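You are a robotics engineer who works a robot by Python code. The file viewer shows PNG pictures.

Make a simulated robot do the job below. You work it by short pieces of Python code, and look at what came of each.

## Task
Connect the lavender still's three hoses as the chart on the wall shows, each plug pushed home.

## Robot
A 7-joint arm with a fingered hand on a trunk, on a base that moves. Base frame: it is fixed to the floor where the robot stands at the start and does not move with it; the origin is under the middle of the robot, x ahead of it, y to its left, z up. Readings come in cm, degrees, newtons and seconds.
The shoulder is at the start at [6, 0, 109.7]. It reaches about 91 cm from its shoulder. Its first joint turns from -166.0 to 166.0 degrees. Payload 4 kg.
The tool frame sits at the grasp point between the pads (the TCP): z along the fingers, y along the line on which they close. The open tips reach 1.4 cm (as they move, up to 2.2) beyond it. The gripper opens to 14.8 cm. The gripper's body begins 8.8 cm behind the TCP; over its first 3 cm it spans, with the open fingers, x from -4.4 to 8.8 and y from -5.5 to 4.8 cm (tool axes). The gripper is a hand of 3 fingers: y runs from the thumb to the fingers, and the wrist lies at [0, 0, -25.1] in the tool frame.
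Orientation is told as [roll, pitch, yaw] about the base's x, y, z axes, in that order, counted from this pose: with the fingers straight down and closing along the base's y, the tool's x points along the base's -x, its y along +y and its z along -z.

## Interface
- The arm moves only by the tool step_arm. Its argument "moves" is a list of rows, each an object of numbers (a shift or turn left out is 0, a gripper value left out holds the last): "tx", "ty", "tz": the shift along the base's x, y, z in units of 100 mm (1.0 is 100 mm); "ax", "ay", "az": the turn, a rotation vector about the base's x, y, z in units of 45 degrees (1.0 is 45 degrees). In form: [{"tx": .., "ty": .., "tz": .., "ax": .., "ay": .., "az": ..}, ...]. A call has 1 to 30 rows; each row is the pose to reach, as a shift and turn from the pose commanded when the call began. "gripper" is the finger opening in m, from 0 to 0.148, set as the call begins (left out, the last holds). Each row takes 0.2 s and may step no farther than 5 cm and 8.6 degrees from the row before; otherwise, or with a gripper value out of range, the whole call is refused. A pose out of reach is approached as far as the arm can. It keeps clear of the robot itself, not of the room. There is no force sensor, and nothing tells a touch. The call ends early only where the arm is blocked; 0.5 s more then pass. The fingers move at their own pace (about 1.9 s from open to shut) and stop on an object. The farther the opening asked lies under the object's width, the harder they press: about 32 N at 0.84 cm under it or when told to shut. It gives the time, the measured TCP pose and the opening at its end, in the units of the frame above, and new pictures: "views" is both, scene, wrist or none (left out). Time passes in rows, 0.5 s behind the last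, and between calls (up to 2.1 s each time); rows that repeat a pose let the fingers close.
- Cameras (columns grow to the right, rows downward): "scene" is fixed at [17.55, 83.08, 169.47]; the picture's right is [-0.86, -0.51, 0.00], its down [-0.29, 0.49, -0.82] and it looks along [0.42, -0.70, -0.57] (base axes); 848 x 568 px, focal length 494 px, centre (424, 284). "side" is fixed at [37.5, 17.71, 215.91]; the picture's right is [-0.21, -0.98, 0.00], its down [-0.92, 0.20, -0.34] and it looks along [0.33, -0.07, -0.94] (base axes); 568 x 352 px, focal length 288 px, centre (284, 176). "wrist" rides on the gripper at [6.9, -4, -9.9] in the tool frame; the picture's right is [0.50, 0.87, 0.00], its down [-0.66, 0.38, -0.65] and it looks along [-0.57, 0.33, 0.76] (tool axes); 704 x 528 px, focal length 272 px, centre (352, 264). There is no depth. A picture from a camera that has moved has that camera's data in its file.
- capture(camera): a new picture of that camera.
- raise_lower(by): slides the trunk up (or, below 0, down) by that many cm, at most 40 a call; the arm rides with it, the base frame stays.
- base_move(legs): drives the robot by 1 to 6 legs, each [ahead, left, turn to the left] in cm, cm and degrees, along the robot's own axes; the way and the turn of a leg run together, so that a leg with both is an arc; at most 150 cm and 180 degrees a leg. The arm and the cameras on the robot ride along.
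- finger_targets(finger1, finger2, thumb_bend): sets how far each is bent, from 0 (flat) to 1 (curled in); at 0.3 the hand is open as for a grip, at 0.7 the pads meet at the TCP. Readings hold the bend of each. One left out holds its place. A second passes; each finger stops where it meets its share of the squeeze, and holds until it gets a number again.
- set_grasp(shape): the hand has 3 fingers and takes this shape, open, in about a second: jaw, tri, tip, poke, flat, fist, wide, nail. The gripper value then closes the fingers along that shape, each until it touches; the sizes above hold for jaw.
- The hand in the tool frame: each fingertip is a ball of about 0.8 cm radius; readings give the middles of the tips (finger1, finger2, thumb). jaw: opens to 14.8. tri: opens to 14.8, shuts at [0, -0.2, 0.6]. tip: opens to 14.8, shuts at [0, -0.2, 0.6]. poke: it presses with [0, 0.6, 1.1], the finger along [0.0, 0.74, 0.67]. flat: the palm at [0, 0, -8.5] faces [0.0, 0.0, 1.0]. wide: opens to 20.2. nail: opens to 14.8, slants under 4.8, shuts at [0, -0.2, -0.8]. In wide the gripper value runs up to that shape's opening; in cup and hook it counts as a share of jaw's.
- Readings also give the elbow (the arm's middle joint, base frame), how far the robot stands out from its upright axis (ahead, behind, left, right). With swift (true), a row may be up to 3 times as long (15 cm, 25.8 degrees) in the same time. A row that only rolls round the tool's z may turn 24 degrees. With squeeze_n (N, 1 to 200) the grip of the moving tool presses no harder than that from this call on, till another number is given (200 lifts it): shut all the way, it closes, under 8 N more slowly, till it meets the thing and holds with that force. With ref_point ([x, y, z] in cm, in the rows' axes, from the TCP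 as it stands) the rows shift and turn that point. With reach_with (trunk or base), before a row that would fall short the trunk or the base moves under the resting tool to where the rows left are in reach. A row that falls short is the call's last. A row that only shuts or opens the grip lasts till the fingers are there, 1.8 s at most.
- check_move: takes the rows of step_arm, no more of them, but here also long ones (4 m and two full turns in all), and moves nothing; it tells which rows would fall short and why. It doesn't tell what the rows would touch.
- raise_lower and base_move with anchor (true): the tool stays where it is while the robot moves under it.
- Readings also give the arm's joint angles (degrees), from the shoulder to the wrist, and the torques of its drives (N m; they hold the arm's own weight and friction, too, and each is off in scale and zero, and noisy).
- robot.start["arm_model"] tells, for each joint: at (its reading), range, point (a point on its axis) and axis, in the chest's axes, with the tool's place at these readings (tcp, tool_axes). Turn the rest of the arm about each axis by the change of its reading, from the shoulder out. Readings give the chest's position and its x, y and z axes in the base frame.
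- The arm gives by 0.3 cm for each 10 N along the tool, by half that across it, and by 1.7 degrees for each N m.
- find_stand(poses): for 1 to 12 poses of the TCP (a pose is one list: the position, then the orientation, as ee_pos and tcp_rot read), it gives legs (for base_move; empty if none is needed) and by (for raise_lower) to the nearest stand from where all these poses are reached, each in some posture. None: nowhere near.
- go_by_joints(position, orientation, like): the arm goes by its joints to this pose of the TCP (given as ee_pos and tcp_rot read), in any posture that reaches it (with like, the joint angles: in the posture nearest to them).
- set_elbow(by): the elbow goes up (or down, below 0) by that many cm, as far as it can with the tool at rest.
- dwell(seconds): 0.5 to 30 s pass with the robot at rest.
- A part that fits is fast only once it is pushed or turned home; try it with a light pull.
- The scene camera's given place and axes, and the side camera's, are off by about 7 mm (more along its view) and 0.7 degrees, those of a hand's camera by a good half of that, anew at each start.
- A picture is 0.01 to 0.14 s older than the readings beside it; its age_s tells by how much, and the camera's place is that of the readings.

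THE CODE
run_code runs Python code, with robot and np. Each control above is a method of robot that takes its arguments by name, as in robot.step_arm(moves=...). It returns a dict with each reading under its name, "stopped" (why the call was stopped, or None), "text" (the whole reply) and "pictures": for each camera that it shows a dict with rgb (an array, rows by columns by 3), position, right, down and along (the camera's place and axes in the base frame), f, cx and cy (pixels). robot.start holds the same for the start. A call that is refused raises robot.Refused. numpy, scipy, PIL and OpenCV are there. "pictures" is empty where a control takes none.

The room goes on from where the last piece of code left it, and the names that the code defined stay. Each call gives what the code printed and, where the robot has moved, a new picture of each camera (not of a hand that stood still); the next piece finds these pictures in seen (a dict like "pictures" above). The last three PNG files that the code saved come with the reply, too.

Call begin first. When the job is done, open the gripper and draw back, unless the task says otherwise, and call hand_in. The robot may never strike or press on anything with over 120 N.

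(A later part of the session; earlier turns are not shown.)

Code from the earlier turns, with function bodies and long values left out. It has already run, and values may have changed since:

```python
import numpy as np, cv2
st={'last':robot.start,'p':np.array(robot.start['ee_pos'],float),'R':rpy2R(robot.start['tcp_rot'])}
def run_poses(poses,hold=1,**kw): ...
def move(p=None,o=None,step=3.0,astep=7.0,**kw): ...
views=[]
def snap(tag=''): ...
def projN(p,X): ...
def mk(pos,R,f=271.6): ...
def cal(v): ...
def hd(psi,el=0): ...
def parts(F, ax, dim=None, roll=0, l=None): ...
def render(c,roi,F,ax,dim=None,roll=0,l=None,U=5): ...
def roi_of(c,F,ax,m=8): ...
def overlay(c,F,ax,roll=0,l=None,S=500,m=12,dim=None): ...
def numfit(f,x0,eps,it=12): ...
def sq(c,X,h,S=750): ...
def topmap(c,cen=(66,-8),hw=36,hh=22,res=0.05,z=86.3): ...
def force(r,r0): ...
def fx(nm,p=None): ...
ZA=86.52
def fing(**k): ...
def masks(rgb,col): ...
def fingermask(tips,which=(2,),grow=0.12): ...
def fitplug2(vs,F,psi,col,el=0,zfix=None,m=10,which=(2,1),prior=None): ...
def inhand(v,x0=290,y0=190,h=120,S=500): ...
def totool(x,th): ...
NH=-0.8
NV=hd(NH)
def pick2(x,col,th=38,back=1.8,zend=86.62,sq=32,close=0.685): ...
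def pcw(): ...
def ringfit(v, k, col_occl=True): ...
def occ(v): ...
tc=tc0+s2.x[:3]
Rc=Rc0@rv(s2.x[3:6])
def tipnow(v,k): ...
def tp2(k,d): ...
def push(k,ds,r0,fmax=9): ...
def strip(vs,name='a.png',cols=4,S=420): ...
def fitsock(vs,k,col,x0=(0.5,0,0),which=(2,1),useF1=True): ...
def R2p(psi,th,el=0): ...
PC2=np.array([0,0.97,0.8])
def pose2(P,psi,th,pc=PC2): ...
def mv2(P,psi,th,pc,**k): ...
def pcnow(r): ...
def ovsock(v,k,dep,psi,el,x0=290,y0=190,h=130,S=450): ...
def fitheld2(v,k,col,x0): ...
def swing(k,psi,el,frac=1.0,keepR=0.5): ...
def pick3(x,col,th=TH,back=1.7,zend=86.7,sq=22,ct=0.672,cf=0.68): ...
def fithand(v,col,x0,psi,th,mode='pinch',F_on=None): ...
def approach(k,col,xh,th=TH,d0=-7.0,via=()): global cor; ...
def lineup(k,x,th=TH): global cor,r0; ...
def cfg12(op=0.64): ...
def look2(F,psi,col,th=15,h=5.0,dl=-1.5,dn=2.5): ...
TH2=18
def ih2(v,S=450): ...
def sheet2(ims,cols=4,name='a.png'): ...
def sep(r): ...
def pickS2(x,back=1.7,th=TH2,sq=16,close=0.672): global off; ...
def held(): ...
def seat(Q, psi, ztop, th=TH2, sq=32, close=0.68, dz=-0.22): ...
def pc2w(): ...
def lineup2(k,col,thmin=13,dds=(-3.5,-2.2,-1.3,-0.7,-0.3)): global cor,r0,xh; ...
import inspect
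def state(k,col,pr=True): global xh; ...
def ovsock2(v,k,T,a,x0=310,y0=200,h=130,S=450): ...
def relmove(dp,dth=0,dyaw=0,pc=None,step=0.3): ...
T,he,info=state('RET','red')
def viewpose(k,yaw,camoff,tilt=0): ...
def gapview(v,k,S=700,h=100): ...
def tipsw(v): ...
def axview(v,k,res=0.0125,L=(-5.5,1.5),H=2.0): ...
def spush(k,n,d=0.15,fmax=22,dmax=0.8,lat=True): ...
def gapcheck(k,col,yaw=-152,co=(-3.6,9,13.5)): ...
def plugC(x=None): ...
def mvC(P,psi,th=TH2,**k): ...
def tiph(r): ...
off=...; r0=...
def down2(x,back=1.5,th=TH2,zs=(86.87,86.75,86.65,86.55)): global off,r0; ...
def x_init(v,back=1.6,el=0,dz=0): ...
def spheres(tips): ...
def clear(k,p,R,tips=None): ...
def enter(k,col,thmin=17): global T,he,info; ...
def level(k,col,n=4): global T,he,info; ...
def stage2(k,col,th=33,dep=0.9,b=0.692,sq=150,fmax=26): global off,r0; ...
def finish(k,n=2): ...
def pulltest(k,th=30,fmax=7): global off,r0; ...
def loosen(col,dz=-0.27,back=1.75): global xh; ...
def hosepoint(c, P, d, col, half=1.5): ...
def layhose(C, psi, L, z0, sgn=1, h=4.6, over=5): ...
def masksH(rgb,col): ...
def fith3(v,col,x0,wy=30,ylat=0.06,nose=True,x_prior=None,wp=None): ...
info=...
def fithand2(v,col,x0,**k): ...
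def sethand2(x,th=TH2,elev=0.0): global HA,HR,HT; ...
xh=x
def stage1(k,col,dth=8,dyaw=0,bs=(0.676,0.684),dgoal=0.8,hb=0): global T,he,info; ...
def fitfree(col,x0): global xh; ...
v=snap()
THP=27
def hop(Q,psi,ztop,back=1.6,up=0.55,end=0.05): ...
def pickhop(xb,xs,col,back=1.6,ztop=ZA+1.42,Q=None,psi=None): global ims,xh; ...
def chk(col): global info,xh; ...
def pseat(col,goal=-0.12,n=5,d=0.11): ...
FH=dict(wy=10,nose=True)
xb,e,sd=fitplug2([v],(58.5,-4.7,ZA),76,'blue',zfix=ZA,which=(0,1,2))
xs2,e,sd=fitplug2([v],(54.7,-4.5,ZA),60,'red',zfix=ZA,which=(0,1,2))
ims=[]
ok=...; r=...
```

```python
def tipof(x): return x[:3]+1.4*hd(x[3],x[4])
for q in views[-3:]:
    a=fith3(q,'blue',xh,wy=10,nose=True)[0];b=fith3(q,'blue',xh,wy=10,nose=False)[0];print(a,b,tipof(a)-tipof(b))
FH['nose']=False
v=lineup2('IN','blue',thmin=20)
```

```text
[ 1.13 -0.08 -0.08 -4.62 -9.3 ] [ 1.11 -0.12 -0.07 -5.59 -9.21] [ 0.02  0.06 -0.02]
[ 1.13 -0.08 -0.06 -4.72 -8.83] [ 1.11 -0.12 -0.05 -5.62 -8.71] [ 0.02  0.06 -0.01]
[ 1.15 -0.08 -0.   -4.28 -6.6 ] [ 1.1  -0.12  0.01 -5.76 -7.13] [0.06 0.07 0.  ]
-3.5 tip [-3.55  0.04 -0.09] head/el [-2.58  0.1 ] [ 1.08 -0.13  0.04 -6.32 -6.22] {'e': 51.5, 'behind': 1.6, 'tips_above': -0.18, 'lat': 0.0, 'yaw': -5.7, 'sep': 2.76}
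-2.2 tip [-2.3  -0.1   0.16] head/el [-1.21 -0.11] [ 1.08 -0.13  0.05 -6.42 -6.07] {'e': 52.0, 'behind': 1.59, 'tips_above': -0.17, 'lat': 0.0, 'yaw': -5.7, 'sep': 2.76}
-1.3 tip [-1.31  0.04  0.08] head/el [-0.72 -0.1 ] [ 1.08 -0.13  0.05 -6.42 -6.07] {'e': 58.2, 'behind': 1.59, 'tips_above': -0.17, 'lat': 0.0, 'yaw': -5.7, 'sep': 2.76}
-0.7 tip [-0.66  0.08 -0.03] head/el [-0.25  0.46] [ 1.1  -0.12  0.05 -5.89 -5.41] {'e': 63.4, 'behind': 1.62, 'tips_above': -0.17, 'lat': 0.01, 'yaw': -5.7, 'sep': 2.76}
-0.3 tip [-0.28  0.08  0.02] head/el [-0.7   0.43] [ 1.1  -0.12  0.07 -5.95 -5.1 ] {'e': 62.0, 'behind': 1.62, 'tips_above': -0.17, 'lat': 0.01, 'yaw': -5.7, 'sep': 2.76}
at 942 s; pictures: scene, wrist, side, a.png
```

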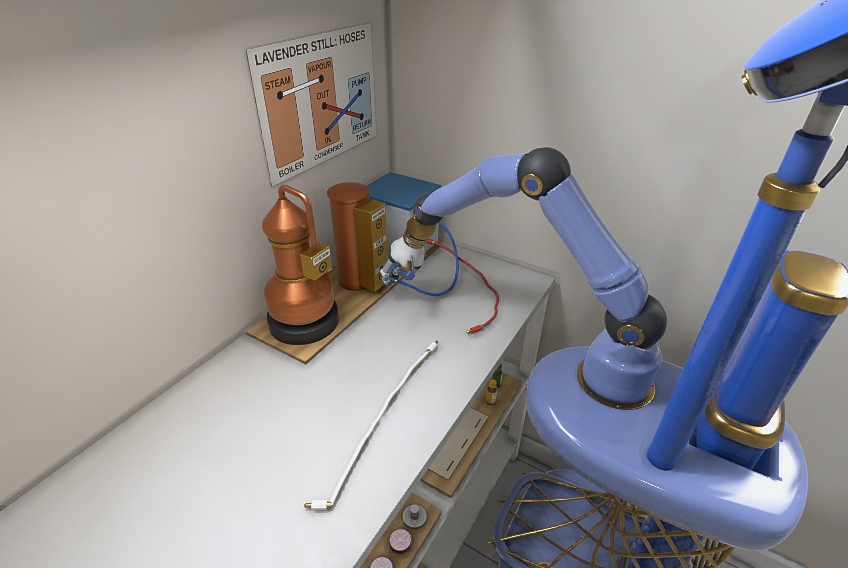

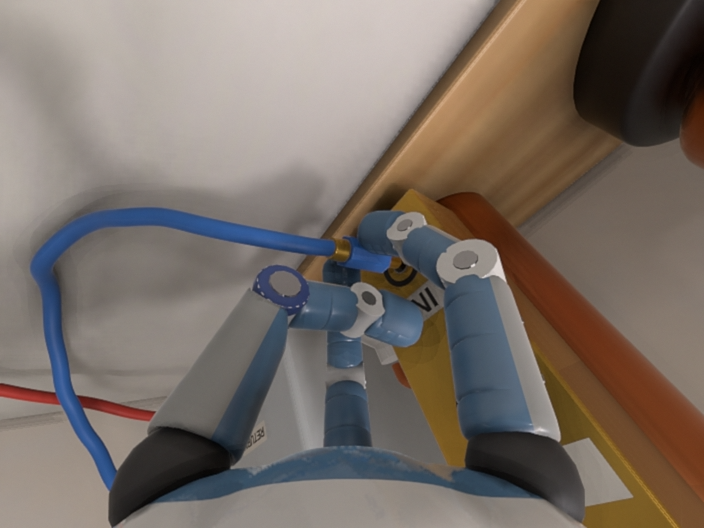

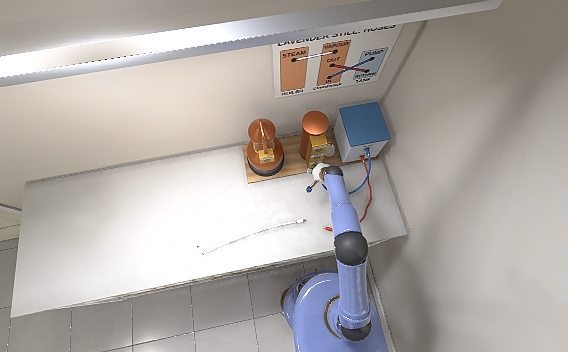

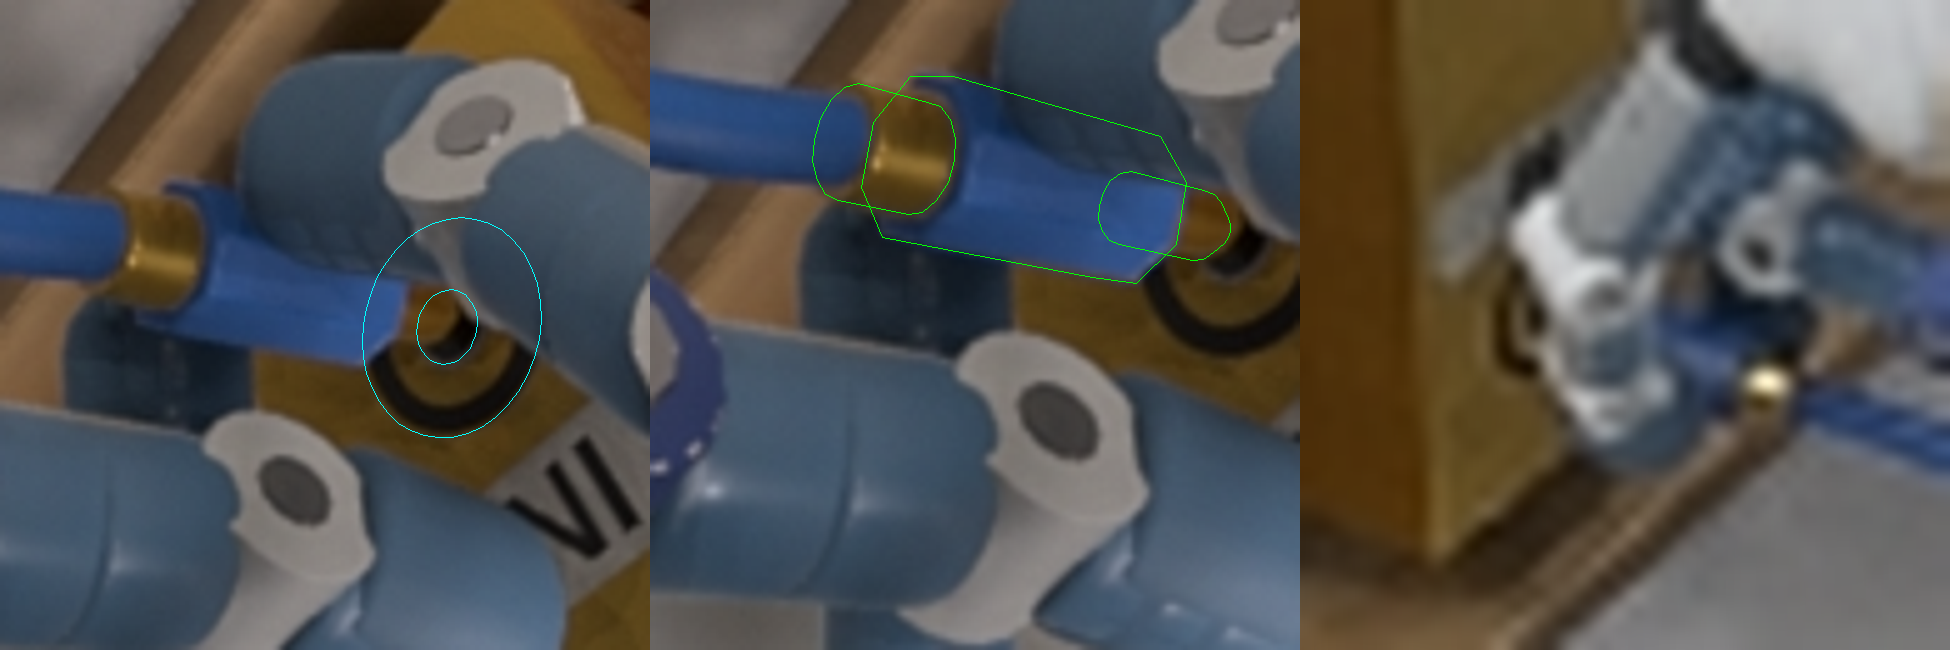

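```python
dtip=np.array([0.02,0.11,0.0]);ims=[]
def inhole(): return abs(T[1])<0.35 and abs(T[2])<0.33 and T[0]>0.1
def enter2(k,col,thmin=20,ds=(0.0,0.2,0.35,0.48,0.6),fstop=2.5):
    global T,he,info
    sethand2(xh,elev=max(0,xh[4]-(TH2-thmin)));b0=None
    for dd in ds:
        r=move(*tp2(k,dd),step=0.3,astep=3);print(dd,r['tcp_rot'])
        T,he,info=state(k,col);b0=b0 or info['behind']
        if force(r,r0)@NV>fstop or info['behind']<b0-0.2 or abs(T[2])>0.33 or abs(T[1])>0.35: break
    return inhole()
print(enter2('IN','blue'));sheet2(ims,3)
```

```text
0.0 [22.8, -0.2, -84.8]
  tip [-0.04 -0.15 -0.02] head/el [-0.78 -0.26] {'e': 61.7, 'behind': 1.62, 'tips_above': -0.17, 'lat': 0.01, 'yaw': -5.7, 'sep': 2.76} F [ 1.37 -0.11 -1.16]
0.2 [22.8, -0.2, -84.8]
  tip [ 0.21 -0.14  0.05] head/el [0.63 2.56] {'e': 58.1, 'behind': 1.7, 'tips_above': -0.1, 'lat': 0.01, 'yaw': -3.7, 'sep': 2.67} F [ 0.39 -0.09  0.24]
0.35 [22.8, -0.2, -84.8]
  tip [ 0.22 -0.14  0.04] head/el [-0.31  0.98] {'e': 60.4, 'behind': 1.7, 'tips_above': -0.15, 'lat': 0.0, 'yaw': -7.4, 'sep': 2.66} F [ 2.3   0.07 -0.43]
0.48 [22.8, -0.2, -84.8]
  tip [ 0.36 -0.16  0.08] head/el [0.63 2.07] {'e': 59.8, 'behind': 1.7, 'tips_above': -0.12, 'lat': 0.01, 'yaw': -5.4, 'sep': 2.57} F [2.79 0.07 0.41]
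True
at 945 s; pictures: scene, wrist, side, a.png
```

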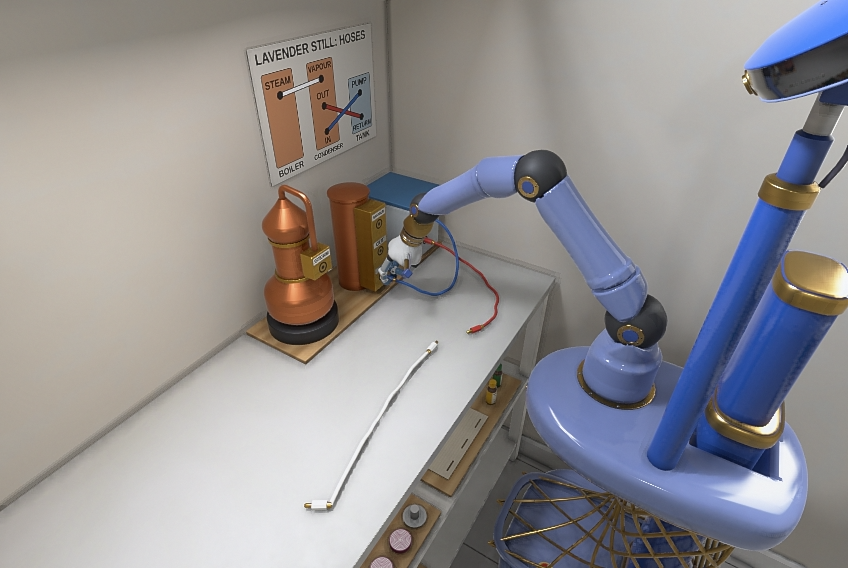

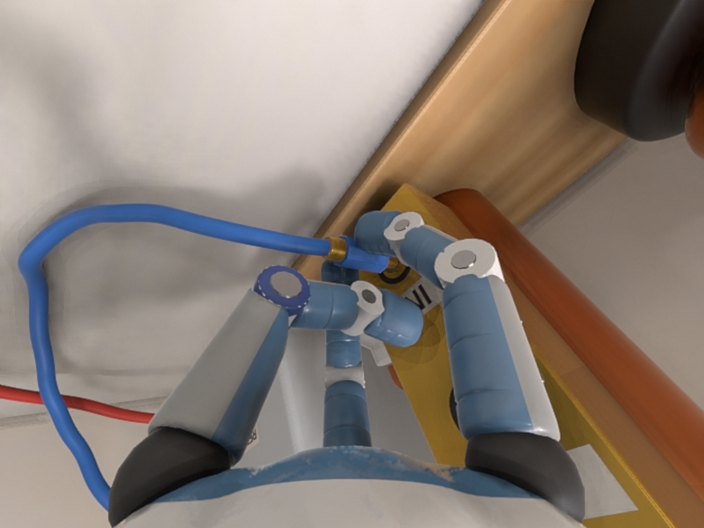

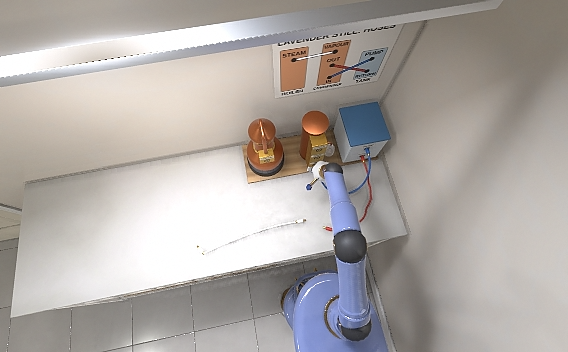

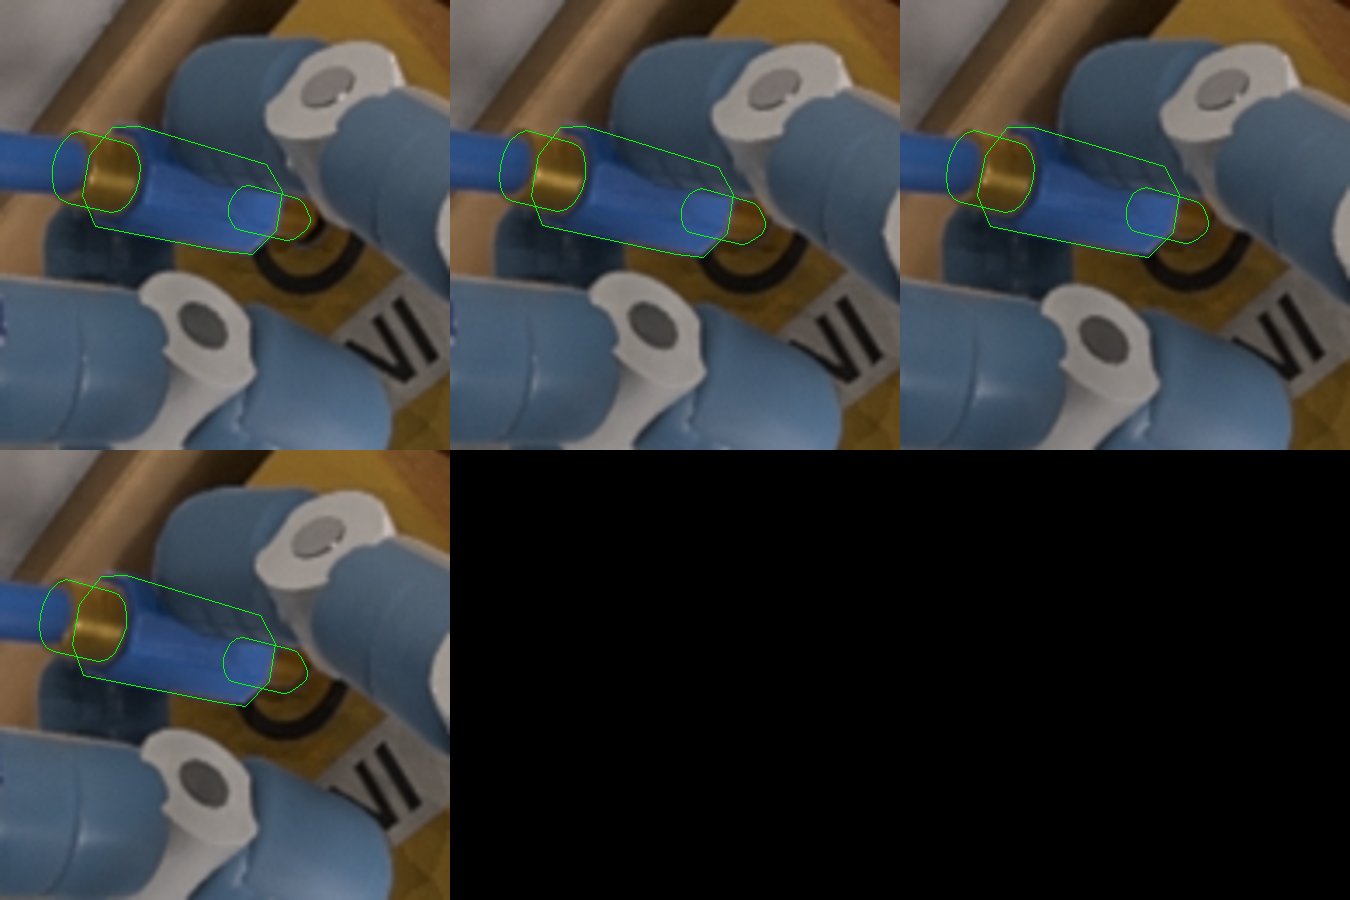

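```python
def push1(k,col,n=7,dgoal=0.85,hb=0.0,bs=(0.677,0.685)):
    global T,he,info
    b0=info['behind'];bs=list(bs)
    for i in range(n):
        dy=np.clip(np.radians(he[0]+hb-NH)*2.5*0.4,-0.06,0.06);dz=np.clip(np.radians(he[1])*2.5*0.5,-0.1,0.12)
        r=relmove(NV*0.14+[0,dy,dz]);T,he,info=state(k,col)
        if not inhole() or abs(he[1])>14 or info['e']>220: print('guard');return False
        if np.linalg.norm(force(r,r0))>13 or info['behind']+1.4-T[0]<1.55 or T[0]>dgoal: break
        if info['behind']<b0-0.22 and bs:
            b=bs.pop(0);robot.step_arm(moves=[{'tx':0}],squeeze_n=60);r=fing(finger1=b,finger2=b);print('tighten',b,r['fingertips'][:2]);T,he,info=state(k,col);b0=info['behind']
            if not inhole(): print('guard');return False
    print(clear(k,cal(views[-1])['tp'],st['R']));return True
ims=[];print(push1('IN','blue',hb=1.0));sheet2(ims[-9:],3)
```

```text
tip [ 0.37 -0.25  0.05] head/el [0.03 1.09] {'e': 62.2, 'behind': 1.71, 'tips_above': -0.16, 'lat': 0.01, 'yaw': -8.1, 'sep': 2.51} F [ 3.6  -0.12  0.34]
  tip [ 0.37 -0.2   0.05] head/el [-0.22  2.01] {'e': 60.0, 'behind': 1.65, 'tips_above': -0.16, 'lat': 0.01, 'yaw': -8.1, 'sep': 2.51} F [4.73 0.24 0.16]
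  tip [ 0.47 -0.09  0.09] head/el [-0.44  0.99] {'e': 58.9, 'behind': 1.58, 'tips_above': -0.16, 'lat': 0.01, 'yaw': -8.1, 'sep': 2.51} F [5.4  0.18 0.01]
  tip [ 0.5  -0.08  0.08] head/el [-2.35  0.75] {'e': 60.6, 'behind': 1.48, 'tips_above': -0.26, 'lat': 0.0, 'yaw': -6.4, 'sep': 2.59} F [ 4.39 -0.14  1.73]
  tip [ 0.43 -0.13  0.06] head/el [-1.78  1.41] {'e': 73.5, 'behind': 1.2, 'tips_above': -0.09, 'lat': 0.01, 'yaw': -4.4, 'sep': 2.52} F [2.75 0.27 1.28]
tighten 0.677 [[1.15, 0.66, 0.48], [-1.3, 0.63, 0.52]]
  tip [ 1.99  1.26 -0.97] head/el [19.64 -2.35] {'e': 214.2, 'behind': 2.54, 'tips_above': 0.86, 'lat': 0.01, 'yaw': -0.4, 'sep': 2.45} F [-0.01  0.1   0.79]
guard
False
at 951 s; pictures: scene, wrist, side, a.png
```

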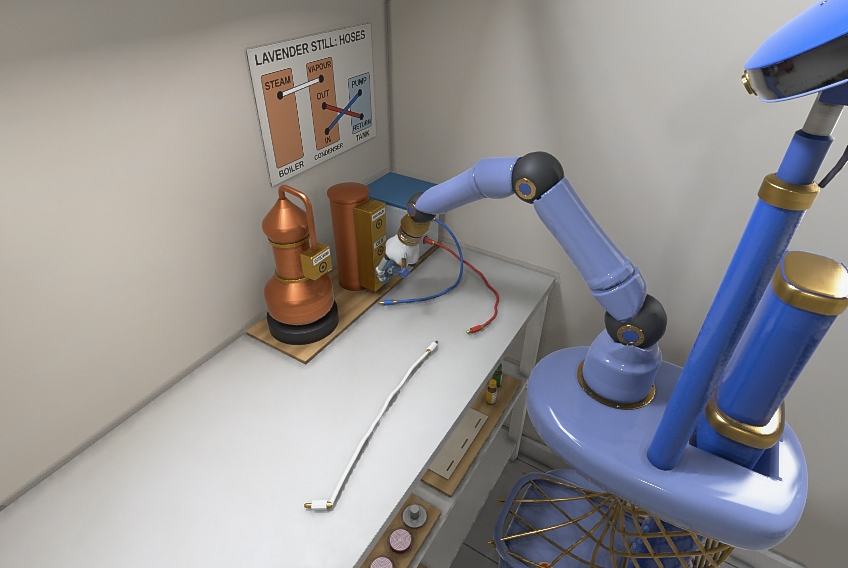

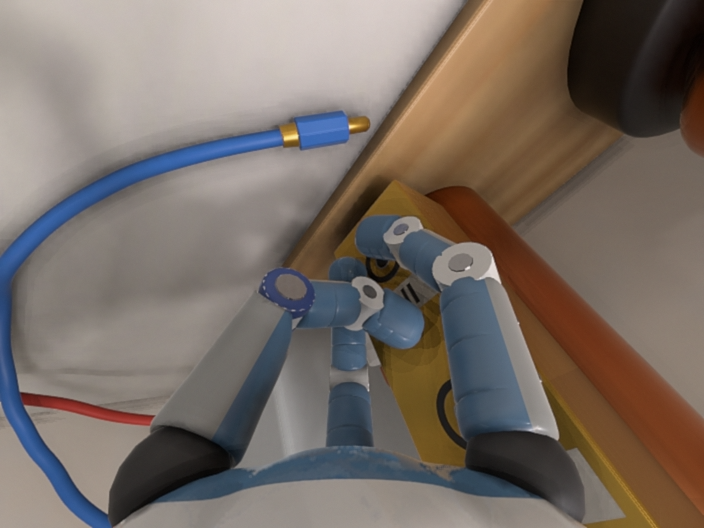

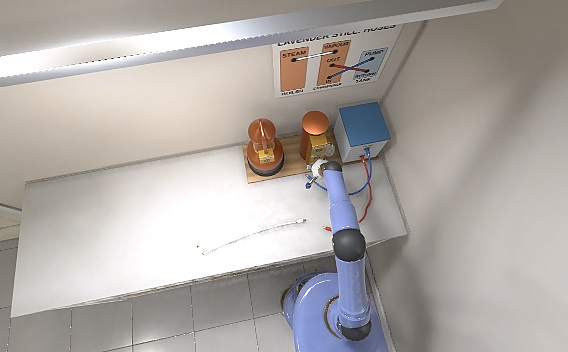

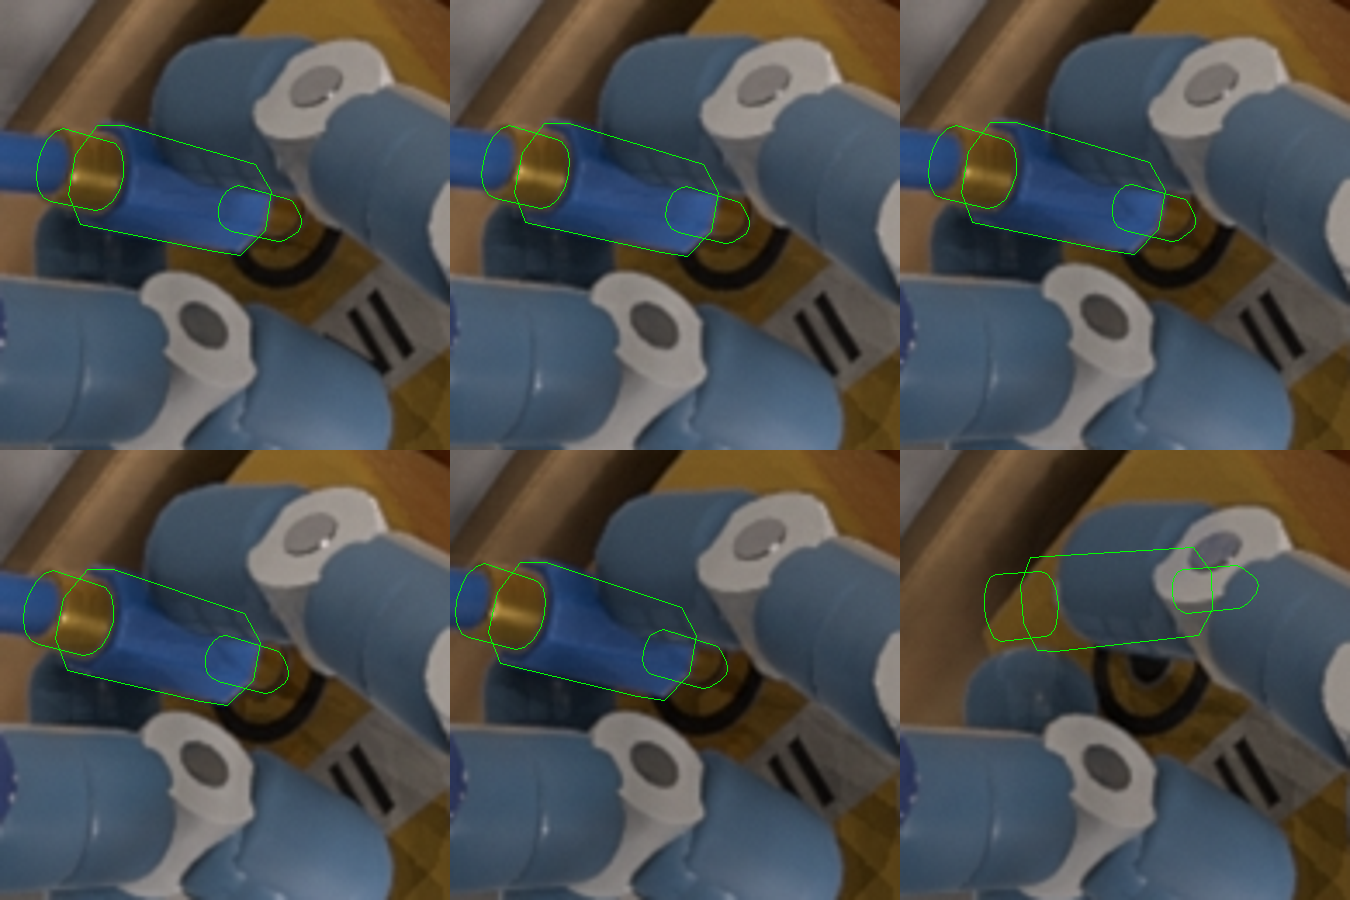

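```python
r=move(st['p']-NV*3+[0,0,0.5],step=1)
v=snap();c=cal(v)
def hit(c,uv,z):
    d=c['along']+(uv[0]-c['cx'])/c['f']*c['right']+(uv[1]-c['cy'])/c['f']*c['down'];return c['position']+d*(z-c['position'][2])/d[2]
c0=cal(views[-2]);F=hit(c0,(347,127),ZA);B=hit(c0,(283,135),ZA);psi=np.degrees(np.arctan2(*(F-B)[[1,0]]));print(F,B,psi)
xb,e,sd=fitplug2([views[-2],v],F,psi,'blue',zfix=ZA,which=(0,1,2));print(xb,e)
hp=[q for q in views if 1.9<np.linalg.norm(np.subtract(*q['tips'][:2]))<2.15 and q['ee'][2]<89.5 and abs(q['eR'][2,2])>0.999];print(len(hp))
sheet2([overlay(c,xb[:3],hd(xb[3],xb[4]),S=600)]+[inhand(q,290,190,150,600) for q in hp[-2:]],3)
```

```text
[80.27 -2.8  86.52] [77.38 -4.76 86.52] 34.248461798697065
[80.14 -2.84 86.53 35.95 -0.45] 417.15281858697864
1
at 952 s; pictures: scene, wrist, side, a.png
```

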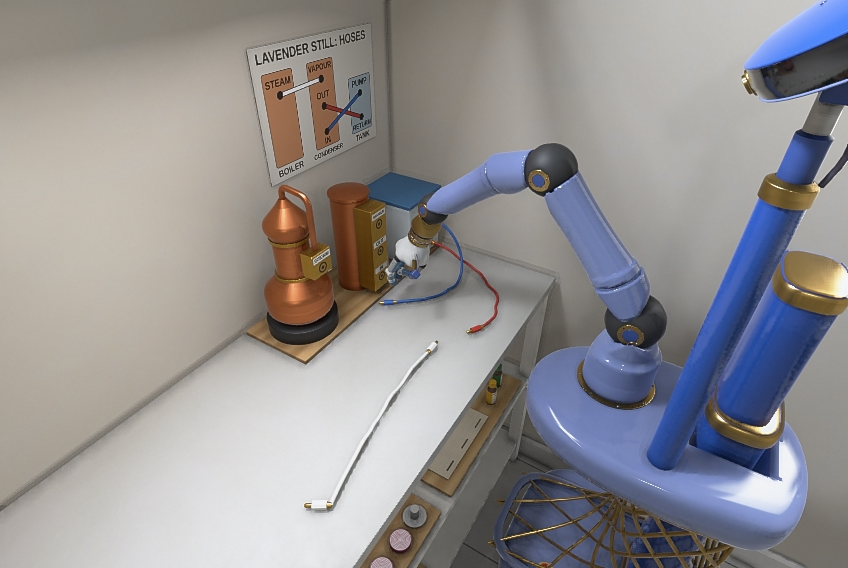

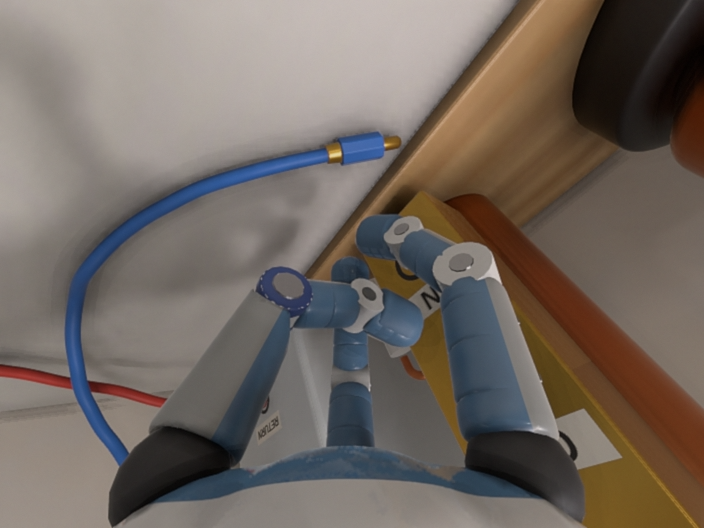

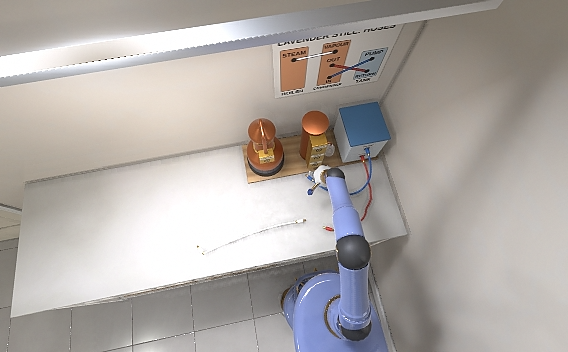

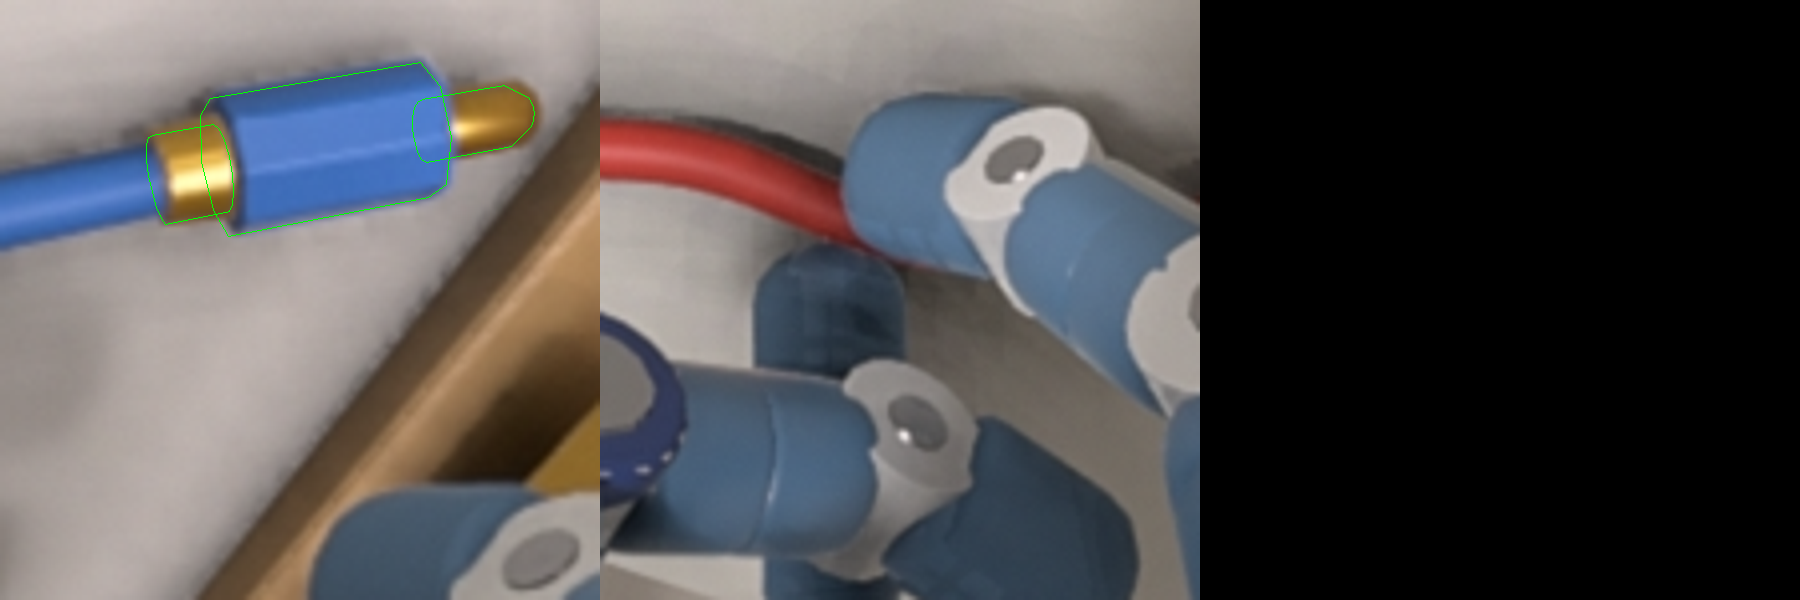

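```python
r=fing(finger1=0.64,finger2=0.64,thumb_bend=0.96);print(r['fingertips'])
r=move(*pose2(xb[:3]-2.7*hd(xb[3])+[0,0,5],xb[3],25),step=1.5);v=snap()
x2,e,sd=fitplug2([v],xb[:3],xb[3],'blue',zfix=ZA,which=(0,1,2));print(x2,e)
if np.linalg.norm(x2[:2]-xb[:2])<0.3: xb=(xb+x2)/2
r=down2(xb,2.7,th=25,zs=(86.87,86.76,86.68))
ims=[];FH=dict(wy=30,nose=True)
robot.step_arm(moves=[{'tx':0}],squeeze_n=16)
r=fing(finger1=0.69,finger2=0.69);print(r['fingertips'][:2],sep(r),force(r,r0),tiph(r));ims.append(inhand(snap(),300,200,130,450))
r=move(st['p']+[0,0,1.2],step=0.4);print(r['fingertips'][:2],sep(r));ims.append(inhand(snap(),300,200,130,450))
r=robot.dwell(seconds=2);st['last']=r;print(r['fingertips'][:2],sep(r));ims.append(inhand(snap(),300,200,130,450))
ims.append(sq(fx('scene'),xb[:3],20,450))
sheet2(ims,2)
```

```text
[[1.58, 0.81, 0.68], [-1.69, 0.9, 0.61], [-0.02, 2.59, -3.21]]
[80.37 -2.73 86.52 36.1   0.24] 164.8402536464551
86.87 [1.22 1.44] [-0.32 -0.11  0.6 ]
86.76 [1.49 1.31] [ 1.68  0.4  -3.63]
[[1.29, 0.83, 0.92], [-1.36, 0.71, 0.9]] 2.65 [ -1.32  -0.21 -10.76] [1.23 1.2 ]
[[1.37, 0.49, 1.0], [-1.42, 0.42, 1.01]] 2.79
[[1.38, 0.38, 1.01], [-1.2, 0.34, 1.02]] 2.58
at 964 s; pictures: scene, wrist, side, a.png
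```

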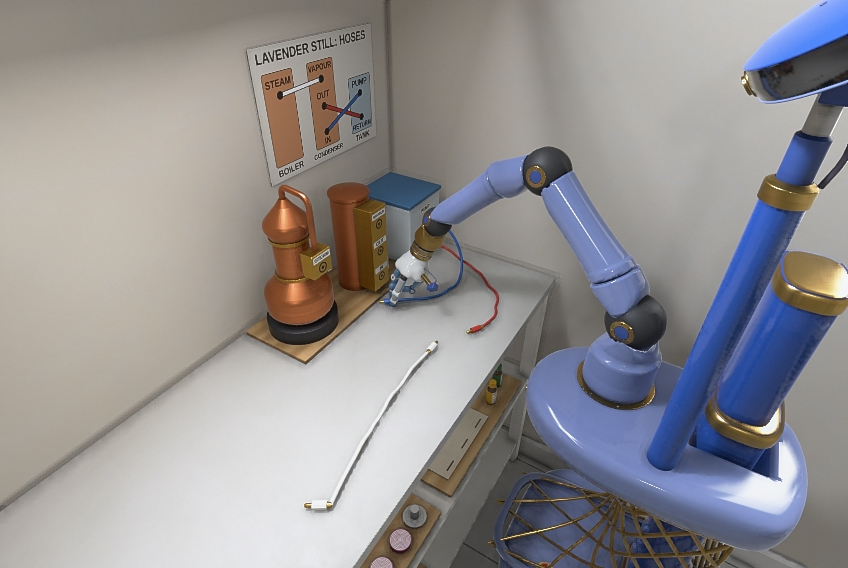

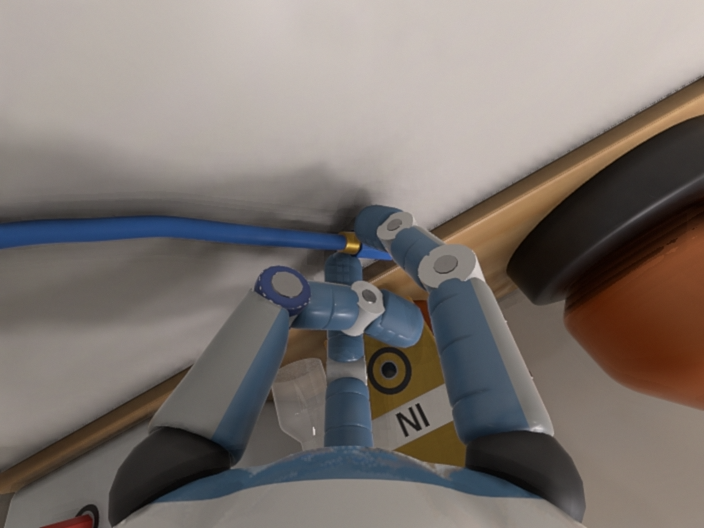

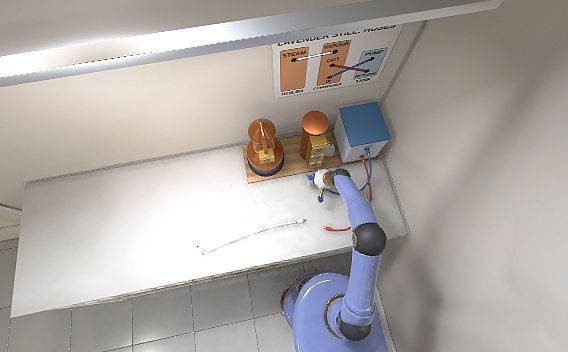

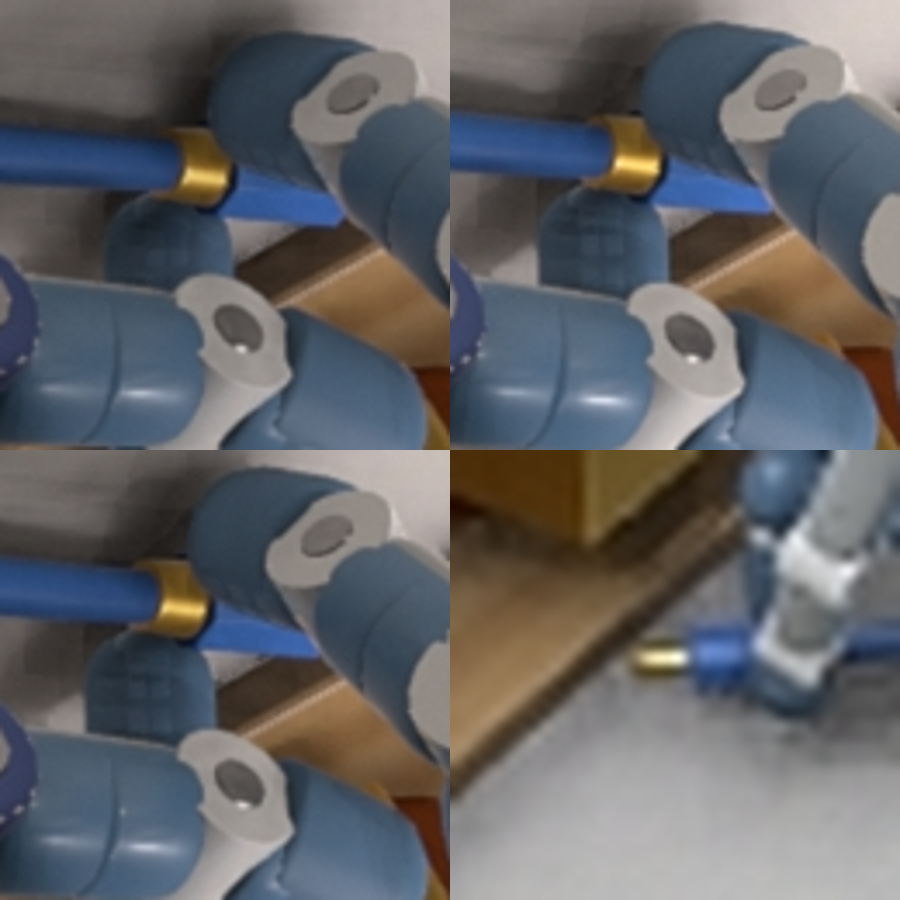

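```python
ims=[]
for i in range(3):
    r=robot.dwell(seconds=2);st['last']=r;print(r['fingertips'][:2],sep(r),r['bend']);ims.append(inhand(snap(),300,200,130,450))
for i in range(1): ims.append(sq(fx('scene'),xb[:3],20,450))
sheet2(ims,2)
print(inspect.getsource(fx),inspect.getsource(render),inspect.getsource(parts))
```

```text
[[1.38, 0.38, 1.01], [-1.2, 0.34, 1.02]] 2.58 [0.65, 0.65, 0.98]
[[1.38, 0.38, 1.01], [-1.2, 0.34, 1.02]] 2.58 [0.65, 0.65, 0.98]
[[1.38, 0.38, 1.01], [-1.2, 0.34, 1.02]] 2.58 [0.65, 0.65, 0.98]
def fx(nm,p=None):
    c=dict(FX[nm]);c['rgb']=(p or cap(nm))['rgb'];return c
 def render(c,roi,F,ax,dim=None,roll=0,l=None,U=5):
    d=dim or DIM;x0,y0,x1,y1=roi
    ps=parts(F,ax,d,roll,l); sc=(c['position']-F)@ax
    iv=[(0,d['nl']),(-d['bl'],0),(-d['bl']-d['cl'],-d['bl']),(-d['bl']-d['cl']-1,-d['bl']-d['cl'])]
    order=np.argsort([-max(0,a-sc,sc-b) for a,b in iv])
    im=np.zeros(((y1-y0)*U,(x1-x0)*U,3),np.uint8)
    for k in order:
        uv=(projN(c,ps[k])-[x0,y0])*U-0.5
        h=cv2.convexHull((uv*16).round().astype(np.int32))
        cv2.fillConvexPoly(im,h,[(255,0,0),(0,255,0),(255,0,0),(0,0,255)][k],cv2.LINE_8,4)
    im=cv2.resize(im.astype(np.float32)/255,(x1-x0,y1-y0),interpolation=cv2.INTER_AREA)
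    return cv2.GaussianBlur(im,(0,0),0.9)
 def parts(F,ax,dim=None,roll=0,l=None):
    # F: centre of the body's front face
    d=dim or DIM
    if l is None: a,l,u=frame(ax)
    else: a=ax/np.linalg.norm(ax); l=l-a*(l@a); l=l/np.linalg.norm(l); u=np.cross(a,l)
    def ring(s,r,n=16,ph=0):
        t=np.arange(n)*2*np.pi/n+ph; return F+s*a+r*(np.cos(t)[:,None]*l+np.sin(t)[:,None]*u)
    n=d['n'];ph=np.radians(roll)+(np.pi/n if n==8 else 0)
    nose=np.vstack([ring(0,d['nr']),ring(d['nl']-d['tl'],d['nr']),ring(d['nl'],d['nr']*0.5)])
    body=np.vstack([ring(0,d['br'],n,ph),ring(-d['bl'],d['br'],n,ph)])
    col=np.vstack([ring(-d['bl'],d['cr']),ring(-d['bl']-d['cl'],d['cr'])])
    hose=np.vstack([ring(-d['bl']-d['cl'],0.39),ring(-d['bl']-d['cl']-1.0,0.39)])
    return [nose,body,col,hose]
at 970 s; pictures: scene, wrist, side, a.png
```

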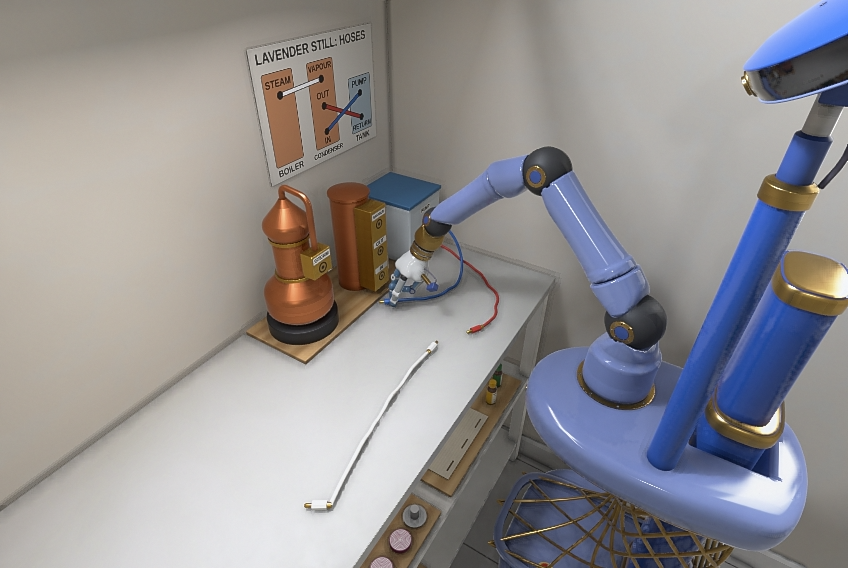

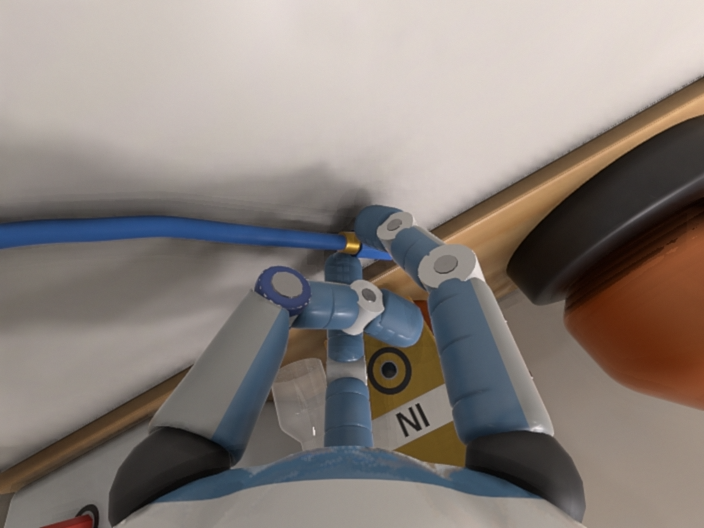

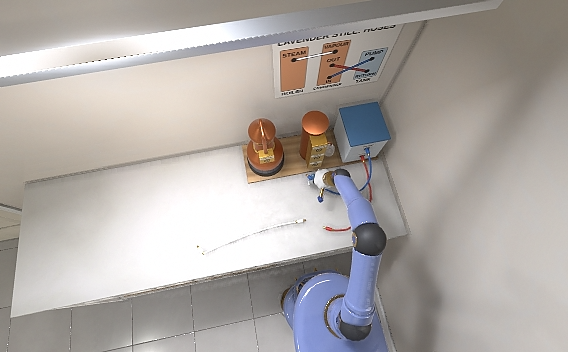

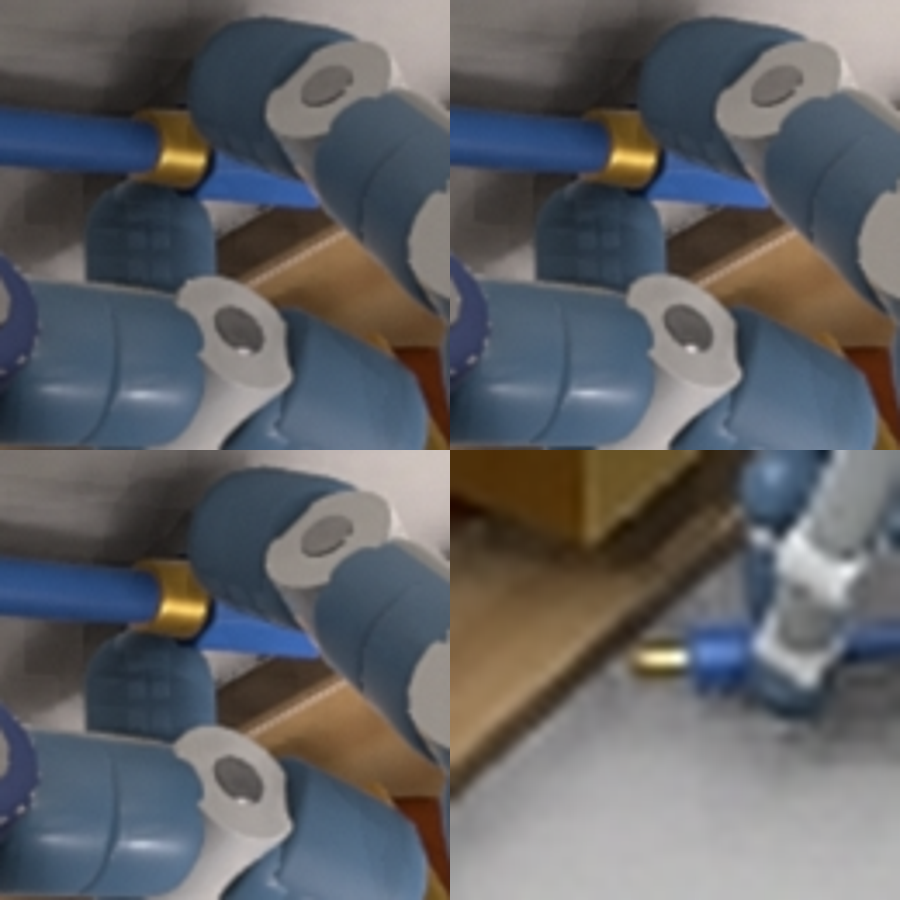

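```python
def handmask(c,v,grow=0.1,skip=()):
    cc=cal(v);S=spheres(v['tips']);m=np.zeros(c['rgb'].shape[:2],np.uint8)
    for i,s in enumerate(S):
        if i in skip: continue
        W=cc['tp']+cc['tR']@s[:3];uv=projN(c,W[None])[0];d=(W-c['position'])@c['along']
        if d>1: cv2.circle(m,tuple((uv*16-8).round().astype(int)),int((s[3]+grow)*c['f']/d*16),1,-1,cv2.LINE_8,4)
    return m
def fitWS(v,sc,col,x0,useS=True,ylat=0.08,wS=3.0,prior=None,nose=True):
    # x in the hand frame, as xh
    R=R2p(0,TH2);tp=-R@PC2;c=mk(tp+R@tc,R@Rc);c['rgb']=v['rgb'];cc=cal(v);M_=cc['tR']@R.T;O=cc['tp']+cc['tR']@PC2
    T=np.array(v['tips']);mid=(tp+R@T[0]+tp+R@T[1])/2
    roi=(305,210,430,305);sl=(slice(roi[1],roi[3]),slice(roi[0],roi[2]))
    b,bd=[cv2.GaussianBlur(q,(0,0),0.6) for q in masksH(v['rgb'][sl],col)]
    f_=v['rgb'][sl].astype(np.float32);M=f_.max(-1)+8
    fin=(((f_[...,2]-f_[...,0])/M>0.18)&((f_[...,2]-f_[...,1])/M<0.25)&((f_[...,1]-f_[...,0])/M>0.12)).astype(np.uint8)
    w=1.0-fingermask(v['tips'],(0,),0.03)[sl]
    x=np.array(x0,float)
    if useS:
        rs=roi_of(sc,O+M_@x[:3],M_@hd(x[3],x[4]),5);ss=(slice(rs[1],rs[3]),slice(rs[0],rs[2]));bs_,bds=masks(sc['rgb'][ss],col);ws=1.0-handmask(sc,v,0.15,skip=(6,7,8,9,10,11))[ss]
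    for rad in (15,7):
        im0=render(c,roi,x[:3],hd(x[3],x[4]));w2=w*cv2.dilate((im0[...,:2].sum(-1)>0.3).astype(np.uint8),np.ones((rad,rad),np.uint8));wb=w2.copy()
        u=projN(c,np.array([x[:3]-2.0*hd(x[3],x[4])]))[0,0]-roi[0];wb[:,int(u):]=0
        def f(x):
            a=hd(x[3],x[4]);im=render(c,roi,x[:3],a);out=[((im[...,0]-b)*wb).ravel(),((im[...,1]-bd)*w2*(1-cv2.dilate(im[...,2],np.ones((7,7))))).ravel()*0.8]
            if useS:
                im=render(sc,rs,O+M_@x[:3],M_@a,U=9);out+=[((im[...,0]*0.8-bs_)*ws).ravel()*wS*nose,((im[...,1]+im[...,2]-bds)*ws).ravel()*wS]
            q=x[:3]+a*((mid-x[:3])@a);out.append([(q[1]-mid[1])/ylat*2])
            if prior is not None: out.append(prior(x))
            return np.concatenate(out)
        x,e,sd=numfit(f,x,[.04]*3+[1,1.5],12)
    a=hd(x[3],x[4]);q=x[:3]+a*((mid-x[:3])@a)
    info=dict(e=round(e,1),behind=round(float((x[:3]-mid)@a),2),tips_above=round(float(mid[2]-q[2]),2),lat=round(float(q[1]-mid[1]),2),sep=round(float(np.linalg.norm(T[0]-T[1])),2))
    ims.append(overlay(c,x[:3],a,S=450))
    if useS: ims.append(overlay(sc,O+M_@x[:3],M_@a,S=450,m=6))
    return x,info,sd
ims=[];v=snap();x0=x_init(v,3.05,-7,-0.3)
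for us in (False,True):
    x,info,sd=fitWS(v,fx('scene'),'blue',x0,useS=us);print(x,info,sd,tipof(x))
xh=x
r=mv2((73,-6,91),20,25,PC2,step=1.2,astep=5);print(r['fingertips'][:2]);v=snap()
for us in (False,True):
    x,info,sd=fitWS(v,fx('scene'),'blue',xh,useS=us);print(x,info,sd,tipof(x))
sheet2(ims,3)
```

```text
[ 2.17  0.32 -0.65  4.9  -2.14] {'e': 30.4, 'behind': 2.7, 'tips_above': 0.16, 'lat': -0.01, 'sep': 2.58} [0.05 0.09 0.09 1.77 1.95] [ 3.56  0.43 -0.71]
[  2.01  -0.04  -1.    -2.7  -10.23] {'e': 316.4, 'behind': 2.6, 'tips_above': 0.15, 'lat': -0.01, 'sep': 2.58} [0.04 0.08 0.07 1.51 1.42] [ 3.39 -0.11 -1.25]
[[1.38, 0.38, 1.01], [-1.2, 0.34, 1.02]]
[ 2.14  0.26 -0.7   3.86 -2.9 ] {'e': 36.4, 'behind': 2.67, 'tips_above': 0.17, 'lat': -0.01, 'sep': 2.58} [0.05 0.09 0.09 1.72 1.89] [ 3.53  0.36 -0.77]
[ 1.94  0.   -0.94 -2.53 -9.77] {'e': 247.9, 'behind': 2.52, 'tips_above': 0.12, 'lat': 0.02, 'sep': 2.58} [0.04 0.07 0.07 1.38 1.31] [ 3.32 -0.06 -1.18]
at 972 s; pictures: scene, wrist, side, a.png
```

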